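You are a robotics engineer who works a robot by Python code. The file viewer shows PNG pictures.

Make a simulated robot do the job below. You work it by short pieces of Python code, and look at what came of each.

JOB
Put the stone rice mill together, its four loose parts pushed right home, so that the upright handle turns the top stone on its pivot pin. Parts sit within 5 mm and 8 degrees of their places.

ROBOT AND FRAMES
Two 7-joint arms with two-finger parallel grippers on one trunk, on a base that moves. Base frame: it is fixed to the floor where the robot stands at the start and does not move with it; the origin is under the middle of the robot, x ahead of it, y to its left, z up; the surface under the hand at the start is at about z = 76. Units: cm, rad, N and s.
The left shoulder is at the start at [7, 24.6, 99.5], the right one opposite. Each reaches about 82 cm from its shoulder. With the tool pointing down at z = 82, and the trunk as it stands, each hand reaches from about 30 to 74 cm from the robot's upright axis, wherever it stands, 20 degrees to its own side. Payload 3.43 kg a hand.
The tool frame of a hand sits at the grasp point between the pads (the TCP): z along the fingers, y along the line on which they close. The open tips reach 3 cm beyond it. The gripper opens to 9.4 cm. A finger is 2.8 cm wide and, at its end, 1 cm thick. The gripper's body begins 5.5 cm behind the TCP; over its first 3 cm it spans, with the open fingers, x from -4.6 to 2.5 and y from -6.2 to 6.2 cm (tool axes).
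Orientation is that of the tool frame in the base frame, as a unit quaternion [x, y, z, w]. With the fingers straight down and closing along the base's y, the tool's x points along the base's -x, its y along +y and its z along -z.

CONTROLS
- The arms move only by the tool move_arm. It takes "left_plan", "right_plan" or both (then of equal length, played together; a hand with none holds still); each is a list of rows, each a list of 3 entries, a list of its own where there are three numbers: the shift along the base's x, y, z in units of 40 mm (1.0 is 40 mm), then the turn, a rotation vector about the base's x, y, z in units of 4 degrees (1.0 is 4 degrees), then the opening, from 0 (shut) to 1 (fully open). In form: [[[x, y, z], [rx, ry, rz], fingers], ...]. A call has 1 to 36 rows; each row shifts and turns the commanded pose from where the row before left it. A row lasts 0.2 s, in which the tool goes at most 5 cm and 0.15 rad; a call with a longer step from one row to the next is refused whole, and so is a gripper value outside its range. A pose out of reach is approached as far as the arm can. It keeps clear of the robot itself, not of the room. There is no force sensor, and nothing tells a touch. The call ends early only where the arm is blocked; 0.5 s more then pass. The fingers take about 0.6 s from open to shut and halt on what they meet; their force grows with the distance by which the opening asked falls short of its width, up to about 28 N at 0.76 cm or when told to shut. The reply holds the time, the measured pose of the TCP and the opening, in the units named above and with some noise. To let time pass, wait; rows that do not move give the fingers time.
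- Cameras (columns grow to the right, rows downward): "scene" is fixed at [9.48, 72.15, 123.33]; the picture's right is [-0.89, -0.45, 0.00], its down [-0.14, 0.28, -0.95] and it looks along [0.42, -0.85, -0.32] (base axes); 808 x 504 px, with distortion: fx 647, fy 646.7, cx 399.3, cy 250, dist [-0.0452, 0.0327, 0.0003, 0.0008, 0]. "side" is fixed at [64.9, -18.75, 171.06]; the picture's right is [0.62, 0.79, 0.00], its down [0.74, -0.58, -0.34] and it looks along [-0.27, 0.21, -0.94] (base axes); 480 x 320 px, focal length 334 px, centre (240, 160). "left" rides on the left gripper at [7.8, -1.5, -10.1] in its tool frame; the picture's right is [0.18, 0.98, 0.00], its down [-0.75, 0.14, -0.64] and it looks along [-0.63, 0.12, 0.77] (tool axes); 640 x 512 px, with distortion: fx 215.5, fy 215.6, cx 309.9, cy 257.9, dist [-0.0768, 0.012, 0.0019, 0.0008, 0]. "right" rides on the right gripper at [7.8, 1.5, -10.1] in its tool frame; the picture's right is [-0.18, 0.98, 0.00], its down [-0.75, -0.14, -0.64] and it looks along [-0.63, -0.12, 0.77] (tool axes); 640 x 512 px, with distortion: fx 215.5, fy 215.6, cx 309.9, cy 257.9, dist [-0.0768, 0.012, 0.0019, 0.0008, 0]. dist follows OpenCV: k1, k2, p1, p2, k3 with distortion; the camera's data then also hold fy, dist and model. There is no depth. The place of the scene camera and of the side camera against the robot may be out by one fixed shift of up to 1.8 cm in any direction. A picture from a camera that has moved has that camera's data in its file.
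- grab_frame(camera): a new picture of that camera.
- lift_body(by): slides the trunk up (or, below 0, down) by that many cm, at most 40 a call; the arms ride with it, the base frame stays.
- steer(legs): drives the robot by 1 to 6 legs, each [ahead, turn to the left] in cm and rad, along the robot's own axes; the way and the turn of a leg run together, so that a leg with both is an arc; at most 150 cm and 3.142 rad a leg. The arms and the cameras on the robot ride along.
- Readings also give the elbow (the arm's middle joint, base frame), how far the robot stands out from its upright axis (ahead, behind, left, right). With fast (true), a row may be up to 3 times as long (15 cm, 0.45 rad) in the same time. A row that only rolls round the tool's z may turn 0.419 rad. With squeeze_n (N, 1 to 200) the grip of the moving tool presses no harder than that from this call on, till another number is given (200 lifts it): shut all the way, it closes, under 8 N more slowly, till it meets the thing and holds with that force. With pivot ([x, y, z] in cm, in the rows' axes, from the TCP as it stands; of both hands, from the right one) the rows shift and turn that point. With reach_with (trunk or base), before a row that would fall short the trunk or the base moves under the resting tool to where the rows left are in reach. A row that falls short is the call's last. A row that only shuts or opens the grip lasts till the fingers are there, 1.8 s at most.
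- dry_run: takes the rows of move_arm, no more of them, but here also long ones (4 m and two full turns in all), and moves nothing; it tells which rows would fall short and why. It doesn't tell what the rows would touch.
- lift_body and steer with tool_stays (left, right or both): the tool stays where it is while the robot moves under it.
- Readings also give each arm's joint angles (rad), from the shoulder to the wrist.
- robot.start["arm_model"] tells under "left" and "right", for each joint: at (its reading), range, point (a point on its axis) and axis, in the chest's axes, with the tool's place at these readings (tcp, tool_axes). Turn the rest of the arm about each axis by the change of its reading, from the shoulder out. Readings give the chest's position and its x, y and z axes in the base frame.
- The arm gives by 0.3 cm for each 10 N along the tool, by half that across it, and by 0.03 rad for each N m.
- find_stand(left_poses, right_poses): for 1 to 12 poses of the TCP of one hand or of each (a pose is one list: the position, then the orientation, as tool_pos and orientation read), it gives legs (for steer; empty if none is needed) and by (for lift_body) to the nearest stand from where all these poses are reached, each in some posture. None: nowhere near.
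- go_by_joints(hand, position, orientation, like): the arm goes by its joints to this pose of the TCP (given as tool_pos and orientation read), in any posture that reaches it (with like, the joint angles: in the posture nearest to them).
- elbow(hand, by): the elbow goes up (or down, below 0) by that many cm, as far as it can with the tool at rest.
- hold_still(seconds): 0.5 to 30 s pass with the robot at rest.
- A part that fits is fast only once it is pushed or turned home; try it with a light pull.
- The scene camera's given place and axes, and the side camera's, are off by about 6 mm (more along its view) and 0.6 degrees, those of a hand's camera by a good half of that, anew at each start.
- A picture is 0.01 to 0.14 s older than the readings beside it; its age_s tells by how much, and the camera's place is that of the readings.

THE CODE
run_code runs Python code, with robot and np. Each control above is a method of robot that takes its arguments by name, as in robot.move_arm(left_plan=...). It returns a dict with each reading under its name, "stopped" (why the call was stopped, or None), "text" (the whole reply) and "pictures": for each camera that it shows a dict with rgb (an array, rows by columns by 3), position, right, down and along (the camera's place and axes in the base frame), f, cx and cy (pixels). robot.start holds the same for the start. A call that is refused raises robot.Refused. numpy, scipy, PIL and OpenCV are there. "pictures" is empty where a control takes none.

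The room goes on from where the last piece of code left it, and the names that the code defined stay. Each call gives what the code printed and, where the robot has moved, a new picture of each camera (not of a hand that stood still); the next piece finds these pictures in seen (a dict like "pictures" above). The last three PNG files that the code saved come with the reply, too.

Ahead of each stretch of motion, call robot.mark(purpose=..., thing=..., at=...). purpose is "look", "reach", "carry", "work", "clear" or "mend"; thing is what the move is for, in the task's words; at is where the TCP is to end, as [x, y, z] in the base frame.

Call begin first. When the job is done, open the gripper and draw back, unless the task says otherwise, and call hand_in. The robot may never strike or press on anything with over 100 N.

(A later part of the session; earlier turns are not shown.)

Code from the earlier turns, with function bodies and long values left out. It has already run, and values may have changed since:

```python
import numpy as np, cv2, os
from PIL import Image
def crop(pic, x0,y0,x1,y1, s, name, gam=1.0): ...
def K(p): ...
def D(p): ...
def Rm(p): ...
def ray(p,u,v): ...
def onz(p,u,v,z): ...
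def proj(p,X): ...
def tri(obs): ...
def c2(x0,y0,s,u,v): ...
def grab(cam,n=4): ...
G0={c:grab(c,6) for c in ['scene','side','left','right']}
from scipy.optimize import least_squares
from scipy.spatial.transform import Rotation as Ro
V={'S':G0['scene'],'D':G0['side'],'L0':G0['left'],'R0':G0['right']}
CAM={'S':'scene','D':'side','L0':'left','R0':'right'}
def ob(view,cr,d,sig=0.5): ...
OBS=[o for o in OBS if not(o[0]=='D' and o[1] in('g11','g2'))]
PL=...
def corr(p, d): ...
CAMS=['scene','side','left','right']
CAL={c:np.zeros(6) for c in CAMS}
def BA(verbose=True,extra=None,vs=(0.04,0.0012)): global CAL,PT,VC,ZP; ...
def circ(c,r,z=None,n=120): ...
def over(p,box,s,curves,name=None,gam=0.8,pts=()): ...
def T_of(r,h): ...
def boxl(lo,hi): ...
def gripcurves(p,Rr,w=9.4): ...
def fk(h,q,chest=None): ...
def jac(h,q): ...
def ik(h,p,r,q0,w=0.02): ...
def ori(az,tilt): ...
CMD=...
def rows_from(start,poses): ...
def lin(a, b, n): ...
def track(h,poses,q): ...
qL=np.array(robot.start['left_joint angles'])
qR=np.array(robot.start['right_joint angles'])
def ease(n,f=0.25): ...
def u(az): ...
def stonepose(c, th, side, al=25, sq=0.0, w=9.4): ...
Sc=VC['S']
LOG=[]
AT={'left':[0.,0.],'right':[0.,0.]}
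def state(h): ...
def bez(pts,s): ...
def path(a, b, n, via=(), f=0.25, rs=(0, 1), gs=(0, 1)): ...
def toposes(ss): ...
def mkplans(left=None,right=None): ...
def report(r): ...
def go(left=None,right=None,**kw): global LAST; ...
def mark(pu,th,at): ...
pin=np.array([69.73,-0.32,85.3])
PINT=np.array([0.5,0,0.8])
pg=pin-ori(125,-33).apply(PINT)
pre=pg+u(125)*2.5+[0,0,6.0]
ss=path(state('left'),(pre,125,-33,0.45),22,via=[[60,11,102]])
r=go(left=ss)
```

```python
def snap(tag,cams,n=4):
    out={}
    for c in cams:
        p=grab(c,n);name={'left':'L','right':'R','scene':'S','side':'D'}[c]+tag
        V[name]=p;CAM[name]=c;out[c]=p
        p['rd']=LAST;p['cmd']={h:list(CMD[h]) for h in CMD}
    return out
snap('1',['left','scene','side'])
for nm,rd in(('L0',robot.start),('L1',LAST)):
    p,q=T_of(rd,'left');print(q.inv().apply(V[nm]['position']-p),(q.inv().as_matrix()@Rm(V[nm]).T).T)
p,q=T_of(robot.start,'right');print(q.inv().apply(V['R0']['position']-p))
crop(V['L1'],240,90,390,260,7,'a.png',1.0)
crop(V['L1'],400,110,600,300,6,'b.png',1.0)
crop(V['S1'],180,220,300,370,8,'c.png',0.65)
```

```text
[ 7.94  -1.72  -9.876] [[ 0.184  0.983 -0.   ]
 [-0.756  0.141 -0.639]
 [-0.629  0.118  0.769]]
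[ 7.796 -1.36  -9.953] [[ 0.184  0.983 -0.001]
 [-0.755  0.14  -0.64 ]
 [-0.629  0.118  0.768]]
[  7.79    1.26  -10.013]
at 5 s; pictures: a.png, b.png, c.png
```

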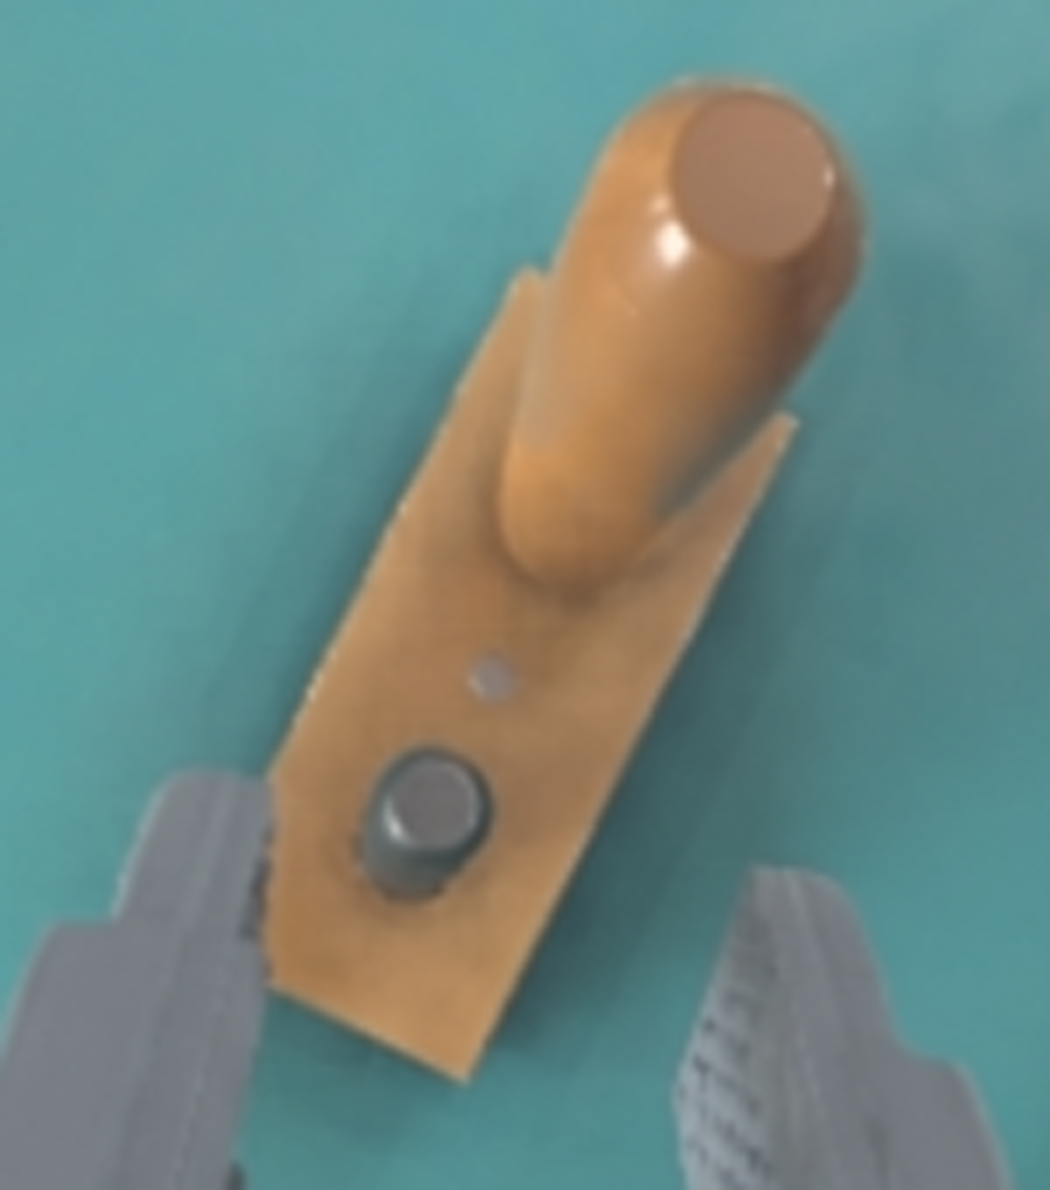

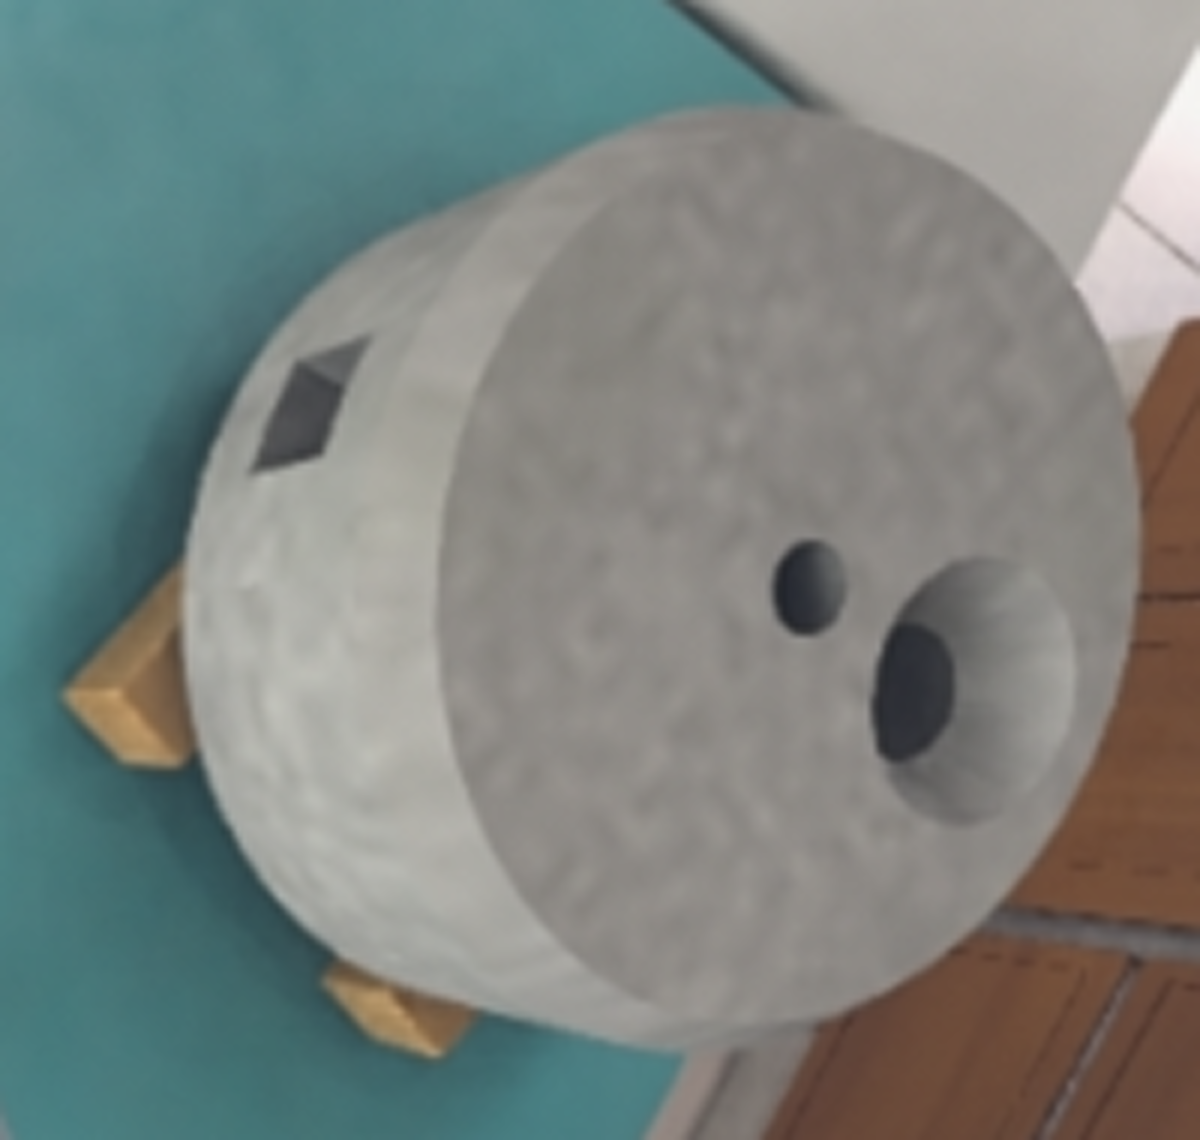

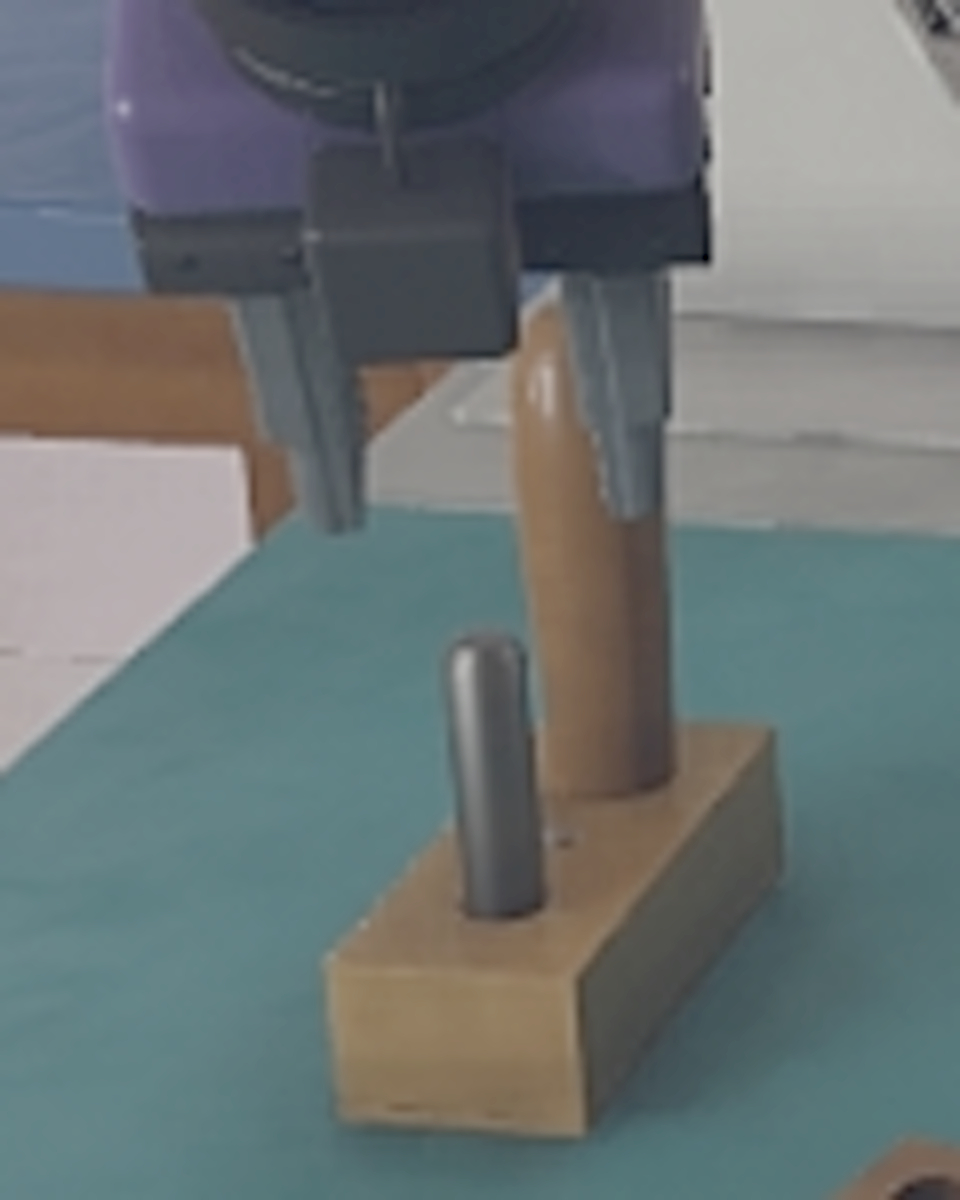

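```python
OFF={'left':np.array([7.8,-1.5,-10.1]),'right':np.array([7.8,1.5,-10.1])}
def cmp3(h,pic,rd,cmd):
    p,q=T_of(rd,h);pc=pic['position']-q.apply(OFF[h]);pf,rf,_,_=fk(h,rd[h+'_joint angles'],rd['chest position'])
    print(h,'read-cmd',(p-cmd).round(2),'cam-cmd',(pc-cmd).round(2),'fk-cmd',(pf-cmd).round(2),'fkrot',np.degrees((rf*q.inv()).as_rotvec()).round(2))
cmp3('left',V['L0'],robot.start,np.array(robot.start['left_tool_pos']))
cmp3('left',V['L1'],LAST,CMD['left'][0])
cmp3('right',V['R0'],robot.start,np.array(robot.start['right_tool_pos']))
ob('L1',(240,90,7),dict(st1=(467,1086),st2=(219,963),st3=(800,421),st4=(524,265),screw=(493,678),pint=(432,801),hant=(752,176)),0.4)
OBS=[o for o in OBS if not(o[0]=='L1' and o[1]=='st2')]
ob('L1',(400,110,6),dict(sh=(810,587),fh=(975,692),b2b=(115,688),b2bb=(62,694),b2a=(183,769),b2ab=(127,760),b1a=(437,1058),b1ab=(371,1036),b1bb=(323,979),b1b=(385,990)),0.6)
s=BA()
for n in ['pint','pinb','hant','sh','fh','bh','screw','ah']: print(n,PT[n])
def oncyl(p,uu,vv,c,Rr):
    o,d=ray(p,uu,vv);a=d[:2]@d[:2];b=(o-c)[:2]@d[:2];cc=(o-c)[:2]@(o-c)[:2]-Rr*Rr
    return o+d*(-b-np.sqrt(b*b-a*cc))/a
for uv in [(374,333),(325,457),(250,474),(297,360)]:
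    X=oncyl(VC['L1'],*c2(400,110,6,*uv),PT['sh'],9.0);d=X-PT['sh'];print(X,np.degrees(np.arctan2(d[1],d[0])))
```

```text
left read-cmd [0. 0. 0.] cam-cmd [-0.14 -0.22 -0.22] fk-cmd [-0.14 -0.04 -0.18] fkrot [0.02 0.08 0.04]
left read-cmd [-0.22  0.22 -0.07] cam-cmd [-0.29  0.08 -0.19] fk-cmd [-0.19  0.07 -0.18] fkrot [-0.07 -0.02  0.01]
right read-cmd [0. 0. 0.] cam-cmd [ 0.01 -0.24 -0.09] fk-cmd [-0.02 -0.05 -0.18] fkrot [ 0.13  0.03 -0.01]
scene [ 1.388  0.453 -0.008] [-0.417 -0.796 -0.31 ]
side [-0.557  0.123 -0.603] [-0.117  0.381  0.286]
left [0.373 0.04  0.08 ] [-0.022  0.087  0.22 ]
right [ 0.255 -0.018  0.04 ] [-0.112 -0.043 -0.098]
{'bed': np.float64(83.98), 'stone': np.float64(84.37), 'arm': np.float64(77.94), 'stand': np.float64(79.57), 'bat': np.float64(78.27), 'table': np.float64(76.16)}
cost 33.21931754096461 312 174
pint [69.798 -0.16  85.101]
pinb [69.786 -0.116 79.566]
hant [71.566 -6.005 89.618]
sh [ 51.663 -18.406  84.373]
fh [ 47.262 -20.134  84.369]
bh [46.267 31.437 83.981]
screw [70.659 -2.978 79.565]
ah [57.213  3.761 77.947]
[ 60.409 -16.282  82.239] 13.648775679581732
[ 59.484 -13.953  82.275] 29.65911617222482
[ 59.51  -13.998  80.222] 29.323669221915697
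[ 60.416 -16.31   80.22 ] 13.469706389503678
at 5 s; pictures: none, as the robot has not moved
```

```python
def tiles(items,name,s=14,half=17,gam=0.8,cols=4):
    ims=[]
    for p,(cu,cv_) in items:
        x0,y0=int(round(cu))-half,int(round(cv_))-half
        c=cv2.resize(p['rgb'][y0:y0+2*half,x0:x0+2*half],None,fx=s,fy=s,interpolation=cv2.INTER_CUBIC)
        c=np.ascontiguousarray((255*(c/255.)**gam).astype(np.uint8))
        for k in range(0,2*half):
            if (x0+k)%5==0:
                X=int((k+.5)*s);cv2.line(c,(X,0),(X,8),(255,255,0),1);cv2.putText(c,str(x0+k),(X-12,20),0,0.35,(255,255,0),1)
            if (y0+k)%5==0:
                Y=int((k+.5)*s);cv2.line(c,(0,Y),(8,Y),(255,255,0),1);cv2.putText(c,str(y0+k),(10,Y+4),0,0.35,(255,255,0),1)
        q=(np.array([cu,cv_])-[x0,y0]+.5)*s-.5
        cv2.circle(c,(int(q[0]),int(q[1])),2,(255,0,0),-1)
        ims.append(c)
    while len(ims)%cols: ims.append(np.zeros_like(ims[0]))
    Image.fromarray(np.vstack([np.hstack(ims[i:i+cols]) for i in range(0,len(ims),cols)])).save(name)
def toolpose(view,pic=None):
    h=CAM[view];p=V[view] if pic is None else pic
    Rc=RCT[h];Rt=Rm(p).T@Rc
    return p['position']-Rt@OFF[h],Ro.from_matrix(Rt)
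RCT={}
for h,v in(('left','L0'),('right','R0')):
    _,q=T_of(robot.start,h);RCT[h]=Rm(V[v])@q.as_matrix()
it=[]
for v,w in(('L0',9.41),('R0',9.42),('L1',4.3)):
    p,q=toolpose(v)
    for sg in(-1,1):
        uv=proj(V[v],p+q.apply([1.4,sg*w/2,3]))[0];print(v,sg,uv);it.append((V[v],uv))
tiles(it,'a.png',cols=3)
it=[]
for v,sv,w in(('L0','S',9.41),('R0','S',9.42),('L1','S1',4.3)):
    p,q=toolpose(v);cam=corr(V[sv],CAL['scene'])
    for sg in(-1,1):
        uv=proj(cam,p+q.apply([-1.4 if v=='L1' else 0,sg*(w/2+0.5),3]))[0];print(v,sg,uv);it.append((V[sv],uv))
tiles(it,'b.png',cols=3,gam=0.6)
```

```text
L0 -1 [242.953 196.194]
L0 1 [380.643 219.682]
R0 -1 [238.939 218.973]
R0 1 [376.887 195.403]
L1 -1 [282.184 202.477]
L1 1 [345.443 213.295]
L0 -1 [364.048 206.849]
L0 1 [314.187 230.052]
R0 -1 [489.674 220.181]
R0 1 [467.139 237.612]
L1 -1 [221.027 288.333]
L1 1 [257.716 286.157]
at 5 s; pictures: a.png, b.png
```

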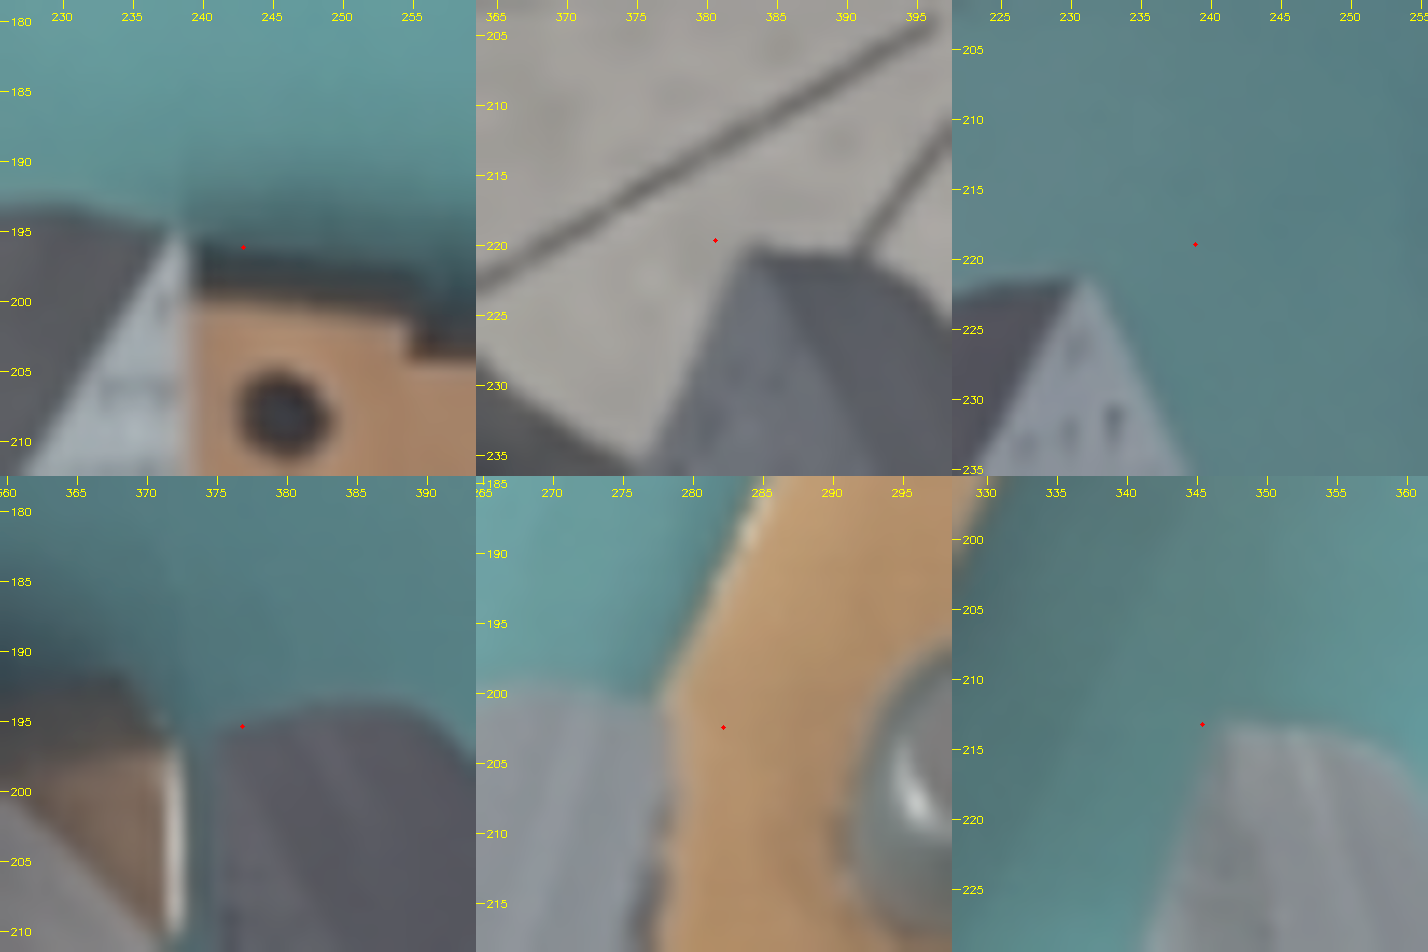

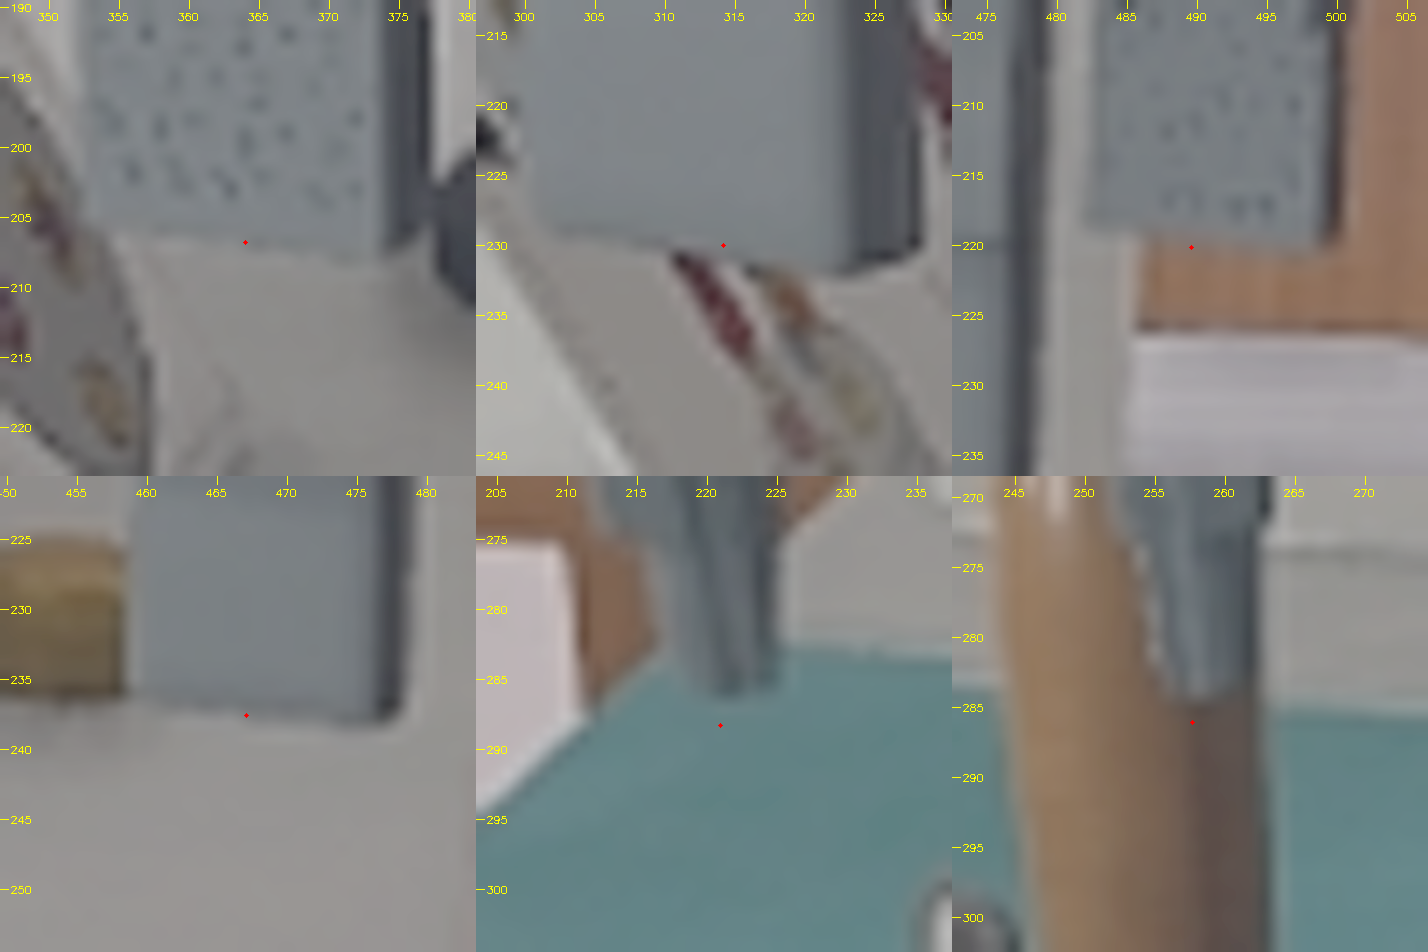

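```python
from scipy.sparse import lil_matrix
TOBS=[] # (view seen in, hand view, sx, sy, w, u, v, sig)
TOBS+=[('L0','L0',1,-1,9.41,238.3,194.7,.4),('L0','L0',1,1,9.41,383.4,219.8,.4),('R0','R0',1,-1,9.42,231.0,221.0,.4),('R0','R0',1,1,9.42,375.0,195.9,.4),
('L1','L1',1,-1,4.3,278.2,200.8,.4),('L1','L1',1,1,4.3,346.6,212.8,.4),
('S','L0',1,-1,9.41,373.8,208.4,.6),('S','L0',-1,-1,9.41,352.7,205.9,.6),('S','L0',1,1,9.41,328.3,230.3,.6),
('S','R0',1,-1,9.42,498.6,220.5,.6),('S','R0',-1,-1,9.42,482,218.6,.6),('S','R0',1,1,9.42,478.2,237.4,.6),
('S1','L1',-1,-1,4.3,225.0,285.9,.6),('S1','L1',-1,1,4.3,255.2,284.3,.6)]
def pj(p,X):
    c=(np.atleast_2d(X)-p['position'])@np.array([p['right'],p['down'],p['along']]).T
    x=c[:,0]/c[:,2];y=c[:,1]/c[:,2];k1,k2,p1,p2,k3=D(p);r2=x*x+y*y;f=1+k1*r2+k2*r2*r2
    return np.c_[(x*f+2*p1*x*y+p2*(r2+2*x*x))*p['f']+p['cx'],(y*f+p1*(r2+2*y*y)+2*p2*x*y)*p.get('fy',p['f'])+p['cy']]
SHAPE=np.array([1.4,0.1,3.0]);DV={}
def BA(verbose=True,extra=None,vs=(0.08,0.0015)):
    global CAL,PT,ZP,VC,TP,SHAPE,DV
    names=sorted({o[1] for o in OBS});pls=list(PL);inpl={n:k for k in pls for n in PL[k]}
    cnt={n:sum(o[1]==n for o in OBS) for n in names}
    names=[n for n in names if cnt[n]>1 or n in inpl]
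    O=[o for o in OBS if o[1] in names]
    hv=[v for v in V if CAM[v] in('left','right') and (any(o[0]==v for o in O) or any(o[1]==v for o in TOBS))]
    X0={}
    for n in names:
        o=[(corr(V[a],CAL[CAM[a]]),u_,v) for a,b,u_,v,s in O if b==n]
        if n in PT: X0[n]=PT[n]
        elif len(o)>1: X0[n]=tri(o)[0]
    z0={k:np.median([X0[n][2] for n in PL[k] if n in X0]) for k in pls}
    for n in names:
        if n not in X0:
            a,b,u_,v,s=[o for o in O if o[1]==n][0];X0[n]=onz(V[a],u_,v,z0[inpl[n]])
    x0=np.r_[np.concatenate([CAL[c] for c in CAMS]),SHAPE,np.concatenate([DV.get(v,np.zeros(6)) for v in hv]),[z0[k] for k in pls],np.concatenate([X0[n] for n in names])]
    byv={v:[o for o in O if o[0]==v] for v in V}
    def unpack(x):
        cal={c:x[6*i:6*i+6] for i,c in enumerate(CAMS)};shp=x[24:27];i0=27
        dv={v:x[i0+6*i:i0+6*i+6] for i,v in enumerate(hv)};i0+=6*len(hv)
        zp=dict(zip(pls,x[i0:i0+len(pls)]));i0+=len(pls)
        pt=dict(zip(names,x[i0:].reshape(-1,3)))
        vc={v:corr(V[v],cal[CAM[v]]+dv.get(v,0)) for v in V}
        tp={v:toolpose(v,corr(V[v],dv[v])) for v in hv}
        return cal,shp,dv,zp,pt,vc,tp
    def tres(o,shp,vc,tp):
        sv,h,sx,sy,w,uu,vv,sg=o;p,q=tp[h]
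        return pj(vc[sv],p+q.apply([sx*shp[0],sy*(w/2+shp[1]),shp[2]]))[0]-[uu,vv]
    def res(x):
        cal,shp,dv,zp,pt,vc,tp=unpack(x);r=[]
        for v,oo in byv.items():
            if oo:
                q=pj(vc[v],np.array([pt[o[1]] for o in oo]));r.append(((q-[[o[2],o[3]] for o in oo])/np.array([o[4] for o in oo])[:,None]).ravel())
        for o in TOBS: r.append(tres(o,shp,vc,tp)/o[7])
        r.append((shp-[1.4,0.1,3.0])/[0.05,0.1,0.1])
        for c in CAMS:
            sp,sr=(1.0,0.008) if c in('scene','side') else (0.25,0.005)
            r.append(np.r_[cal[c][:3]/sp,cal[c][3:]/sr])
        for v in hv: r.append(np.r_[dv[v][:3]/vs[0],dv[v][3:]/vs[1]])
        r.append([(pt[n][2]-zp[inpl[n]])/0.02 for n in names if n in inpl])
        if extra: r.append(extra(pt,zp,vc))
        return np.concatenate(r)
    s=least_squares(res,x0,loss='soft_l1',f_scale=2.0,x_scale='jac',max_nfev=15,ftol=1e-5)
    CAL,SHAPE,DV,ZP,PT,VC,TP=unpack(s.x)
    if verbose:
        for c in CAMS: print(c,CAL[c][:3],np.degrees(CAL[c][3:]))
        print({k:round(float(v),2) for k,v in ZP.items()},'shape',SHAPE)
        for v in hv: print(v,DV[v][:3].round(2),np.degrees(DV[v][3:]).round(2),'tcp',TP[v][0])
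        for o in O:
            e=pj(VC[o[0]],PT[o[1]])[0]-o[2:4]
            if np.hypot(*e)>2.5*o[4]: print('bad',o[:2],e)
        for o in TOBS:
            e=tres(o,SHAPE,VC,TP)
            if np.hypot(*e)>2*o[7]: print('badT',o[:4],e)
        print('cost',s.cost,len(s.fun),len(x0))
    return s
s=BA()
for n in ['pint','pinb','hant','sh','fh','bh','screw','ah']: print(n,PT[n])
print('cmd',CMD['left'][0])
```

```text
scene [1.421 0.222 0.175] [-0.175 -0.68  -0.204]
side [-0.387  0.177 -0.363] [-0.032  0.426  0.347]
left [0.071 0.007 0.374] [-0.033 -0.063  0.187]
right [ 0.332 -0.117  0.301] [-0.031 -0.011 -0.112]
{'bed': 83.83, 'stone': 84.14, 'arm': 77.72, 'stand': 79.3, 'bat': 78.04, 'table': 75.92} shape [1.377 0.119 2.986]
L0 [ 0.08 -0.    0.01] [ 0.01 -0.07 -0.02] tcp [ 42.809  14.224 107.674]
R0 [ 0.02 -0.    0.02] [ 0.    0.01 -0.  ] tcp [ 38.212 -18.574  98.469]
L1 [ 0.06 -0.06 -0.03] [-0.03  0.01  0.02] tcp [67.513  2.424 91.532]
cost 41.33802385665713 343 177
pint [69.96  -0.092 84.849]
pinb [69.931 -0.069 79.3  ]
hant [71.737 -5.927 89.344]
sh [ 51.822 -18.357  84.138]
fh [ 47.414 -20.095  84.135]
bh [46.402 31.351 83.827]
screw [70.814 -2.922 79.299]
ah [57.353  3.769 77.727]
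cmd [67.806  2.428 91.699]
at 5 s; pictures: none, as the robot has not moved
```

```python
off=TP['L1'][0]-CMD['left'][0]
pin=np.array([69.95,-0.08,84.85])
pg=pin-ori(125,-33).apply(PINT)-off
ss=path(state('left'),(pg,125,-33,0.36),6,f=0.35)
ss+=[(pg,125,-33,0.36),(pg,125,-33,0.0)]
mark('reach','pivot pin',pg)
r=go(left=ss)
snap('2',['left','scene'])
cmp3('left',V['L2'],LAST,CMD['left'][0])
crop(V['L2'],240,100,400,300,6,'a.png',1.0)
crop(V['S2'],190,260,300,370,9,'b.png',0.65)
```

```text
t 7.3 stopped None chest [0.02, 0.0, 99.35]
left [69.54  0.75 85.31] err [-0.21  0.13 -0.11] rot [-0.05  0.25 -0.23] w 1.49 q [2.086, -0.168, 0.248, 0.897, 0.581, -0.904, 2.459] elb [32.77, 19.18, 110.91]
right [ 38.18 -18.36  98.57] err [-0.01 -0.01  0.  ] rot [0. 0. 0.] w 9.42 q [2.96, 0.653, 0.609, 2.094, -0.176, -1.606, 1.274] elb [13.9, -40.73, 122.47]
left read-cmd [-0.21  0.13 -0.11] cam-cmd [-0.24  0.06 -0.21] fk-cmd [-0.13  0.19 -0.22] fkrot [0.02 0.01 0.02]
at 7 s; pictures: scene, left, side, a.png, b.png
```

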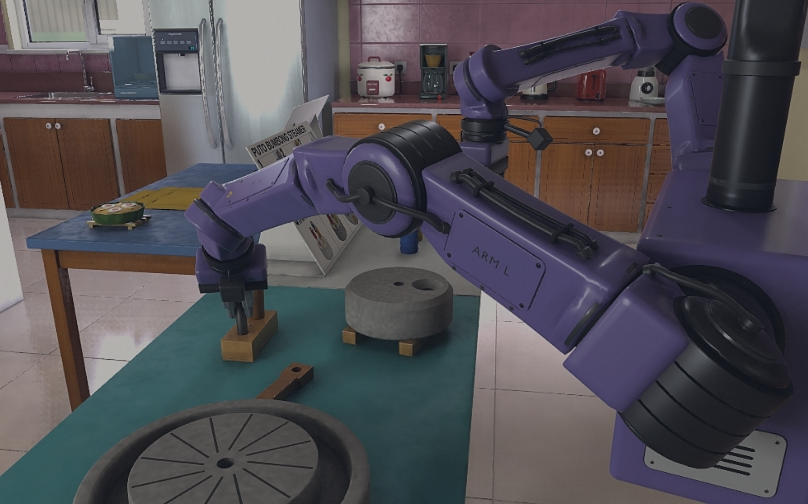

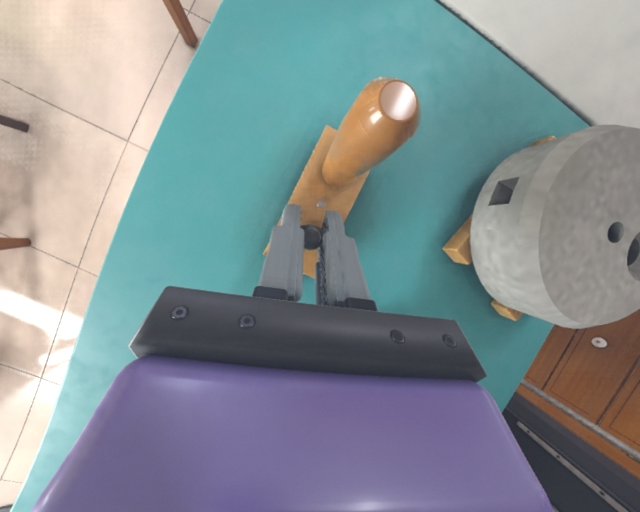

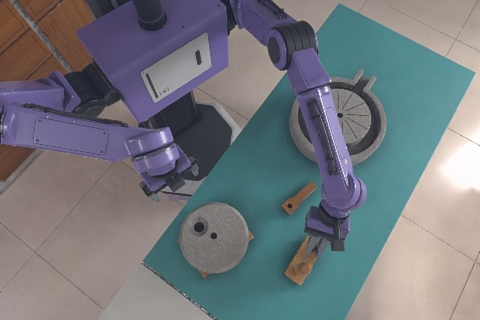

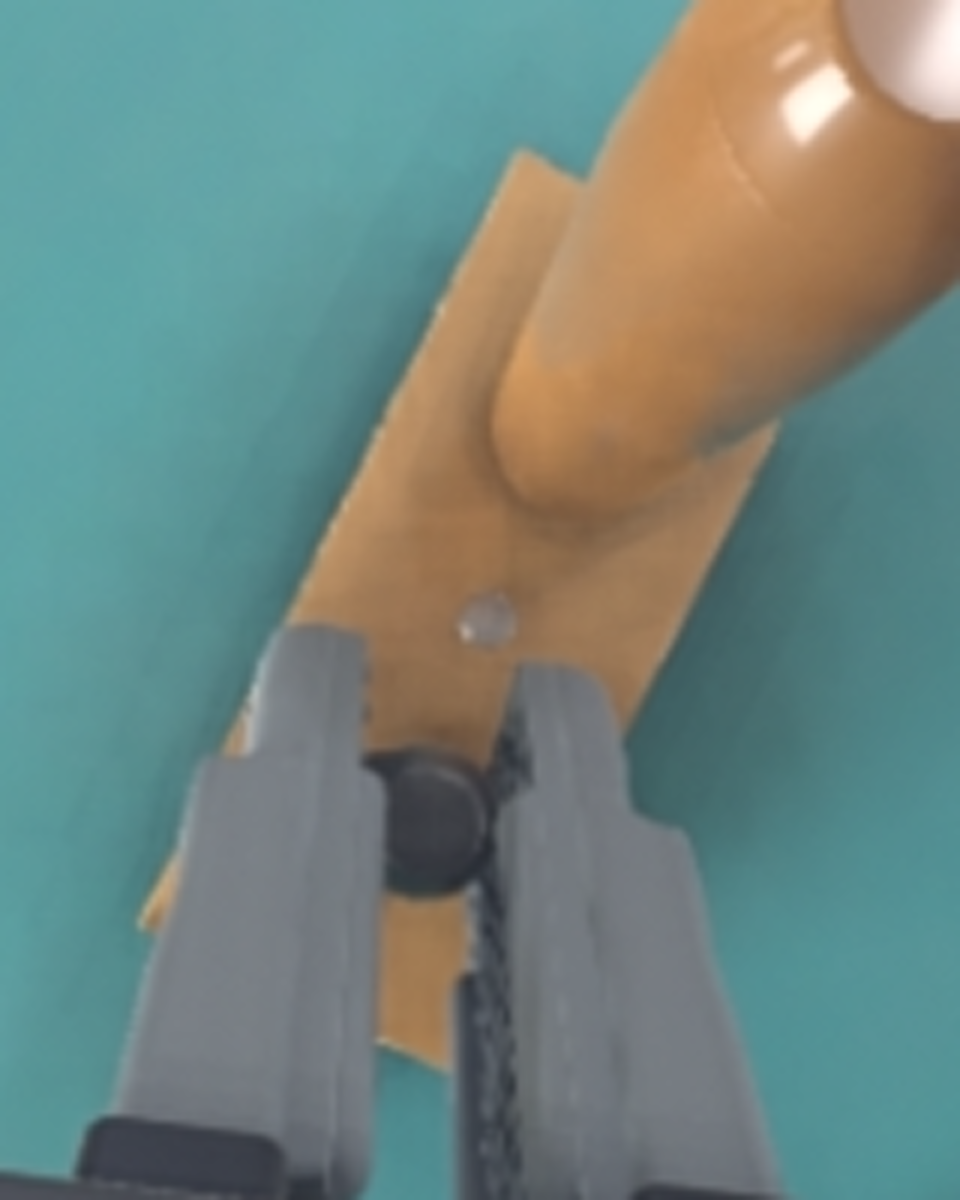

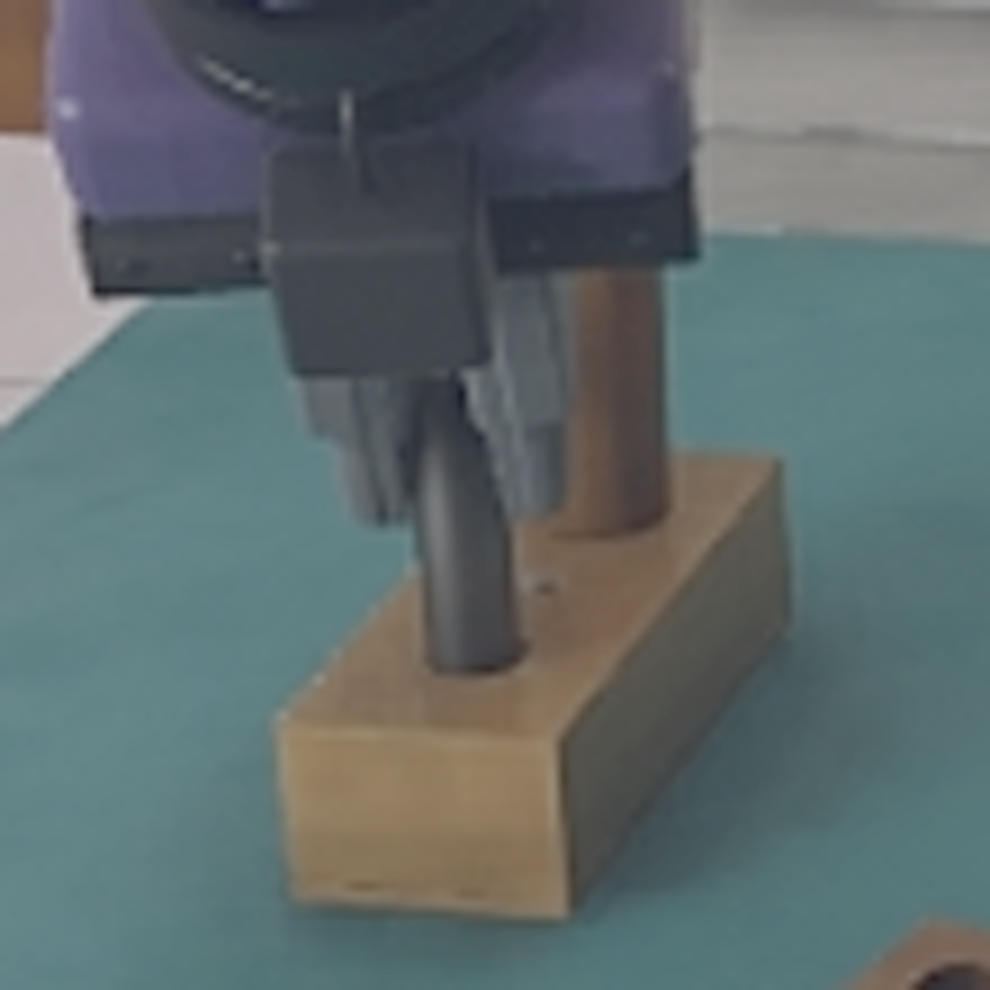

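```python
a=state('left')
tgt=np.array([46.4,31.35,94.5])
mark('carry','pivot pin',[46.4,32.1,89.5])
ss=path(a,(a[0]+[0,0,5.0],125,-33,0),6,f=0.3)
r=go(left=ss)
snap('3',['left','scene'])
cmp3('left',V['L3'],LAST,CMD['left'][0])
crop(V['S3'],190,250,300,370,9,'b.png',0.65)
```

```text
t 9.0 stopped None chest [0.06, 0.0, 99.35]
left [69.74  0.54 90.27] err [-0.01 -0.08 -0.15] rot [-0.03  0.23 -0.33] w 1.5 q [2.149, -0.171, 0.251, 0.848, 0.597, -1.021, 2.55] elb [32.53, 18.72, 112.54]
right [ 38.22 -18.36  98.55] err [ 0.03 -0.01 -0.02] rot [0. 0. 0.] w 9.42 q [2.96, 0.653, 0.609, 2.094, -0.176, -1.606, 1.274] elb [13.9, -40.73, 122.47]
left read-cmd [-0.01 -0.08 -0.15] cam-cmd [ 0.02  0.01 -0.18] fk-cmd [ 0.05  0.05 -0.05] fkrot [-0.04 -0.09  0.19]
at 9 s; pictures: scene, left, side, b.png
```

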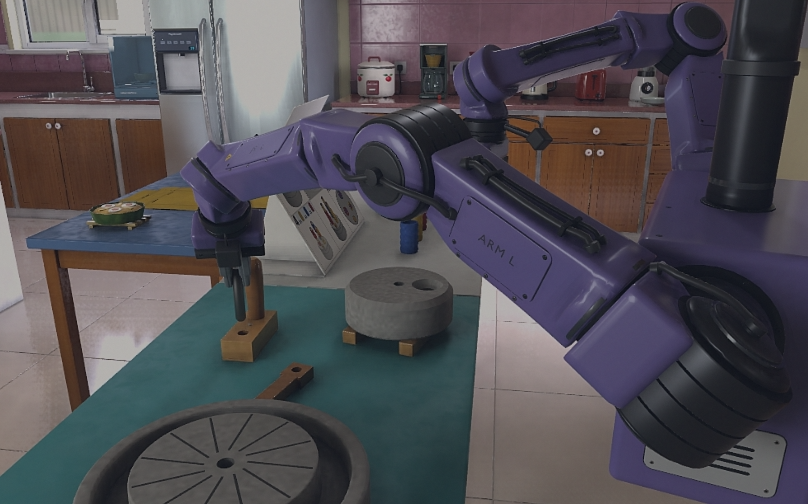

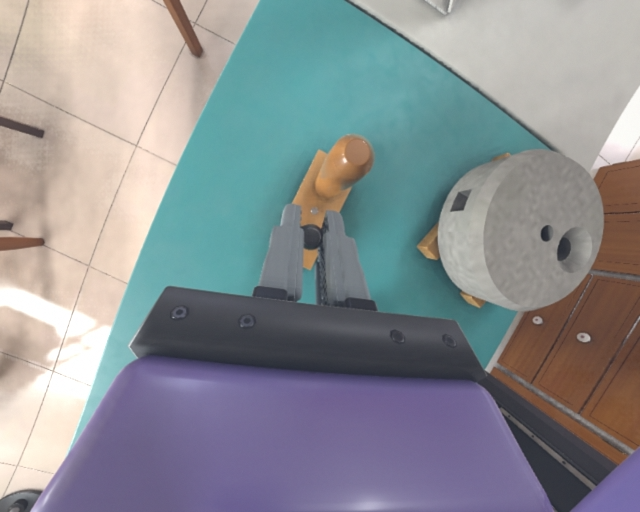

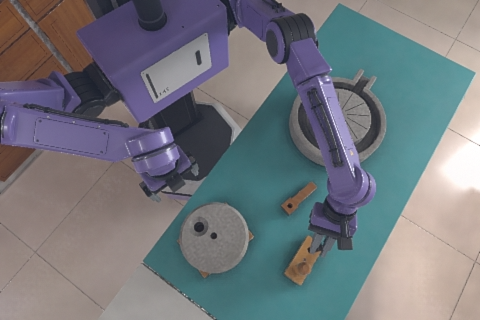

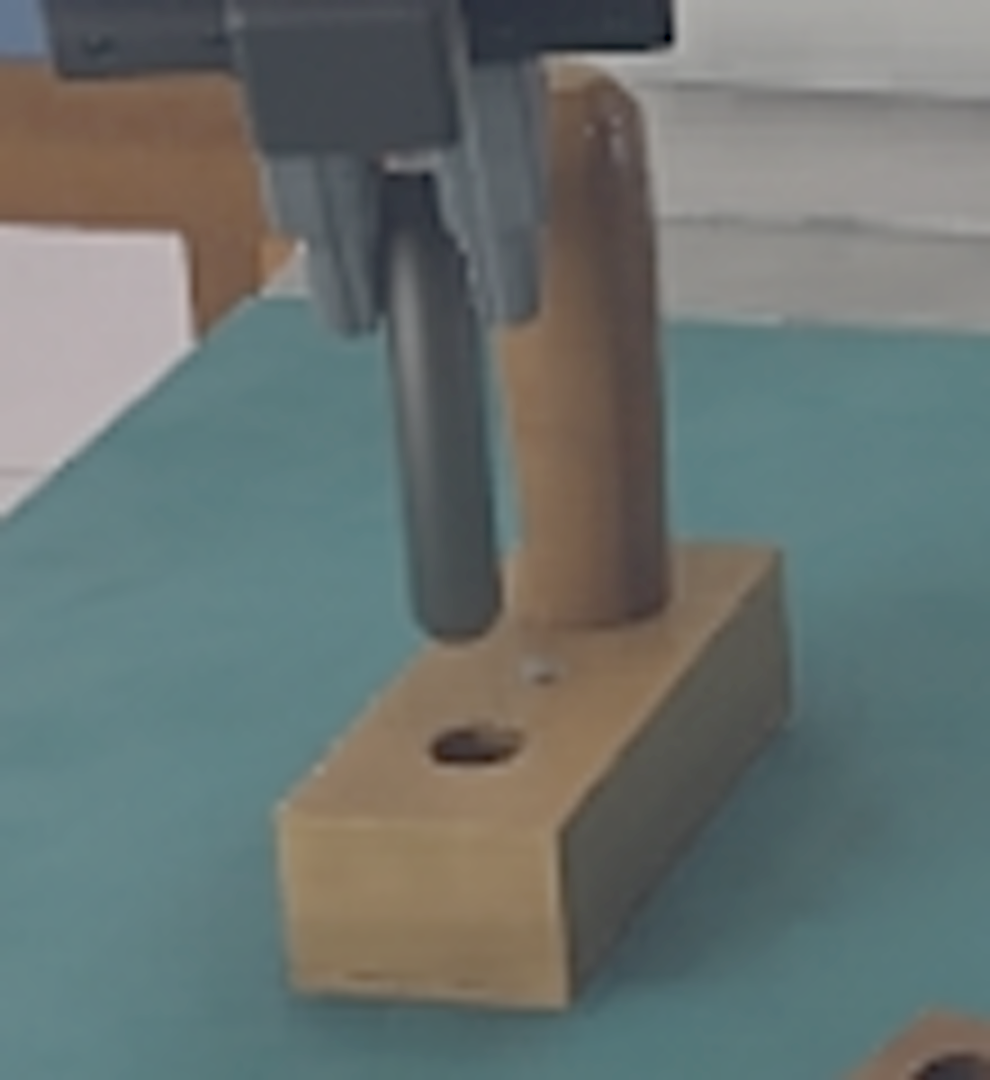

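```python
a=state('left')
bh=PT['bh'].copy()
tgt=np.array([bh[0],bh[1],0])-ori(85,-33).apply(PINT)+[0.12,0,0];tgt[2]=93.9
ss=path(a,(tgt,85,-33,0),18,via=[a[0]+[-2,3,7],tgt+[3,-4,4.5]])
print([ (s[0].round(1)) for s in ss])
print(robot.dry_run(**mkplans(left=ss))['text'])
r=go(left=ss)
snap('4',['left','scene','side'])
cmp3('left',V['L4'],LAST,CMD['left'][0])
crop(V['S4'],160,330,300,490,7,'a.png',0.65)
crop(V['L4'],200,120,440,320,5,'b.png',1)
crop(V['D4'],300,60,390,150,11,'c.png',0.9)
```

```text
[array([69.7,  0.8, 90.7]), array([69.3,  1.3, 91.5]), array([68.5,  2.4, 92.5]), array([67.3,  4.1, 93.6]), array([65.6,  6.4, 94.6]), array([63.9,  8.8, 95.3]), array([62.1, 11.2, 95.8]), array([60.3, 13.6, 96.2]), array([58.5, 16. , 96.5]), array([56.8, 18.5, 96.6]), array([55. , 20.9, 96.6]), array([53.2, 23.4, 96.5]), array([51.4, 25.8, 96.3]), array([49.6, 28.2, 95.8]), array([48.2, 30. , 95.2]), array([47.3, 31.3, 94.6]), array([46.8, 32. , 94.1]), array([46.6, 32.2, 93.9])]
every row is in reach
t 12.9 stopped None chest [0.06, 0.03, 99.39]
left [46.45 32.25 93.74] err [-0.15  0.05 -0.16] rot [-0.05 -0.07  0.2 ] w 1.49 q [2.89, 0.703, -0.023, 1.724, 0.311, -1.484, 1.787] elb [15.46, 43.25, 120.04]
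right [ 38.21 -18.33  98.56] err [ 0.02  0.02 -0.01] rot [0. 0. 0.] w 9.42 q [2.96, 0.653, 0.609, 2.096, -0.176, -1.606, 1.274] elb [13.9, -40.73, 122.47]
left read-cmd [-0.15  0.05 -0.16] cam-cmd [-0.23  0.09 -0.28] fk-cmd [-0.13  0.07 -0.23] fkrot [-0.05  0.01 -0.01]
at 13 s; pictures: scene, left, side, a.png, b.png, c.png
```

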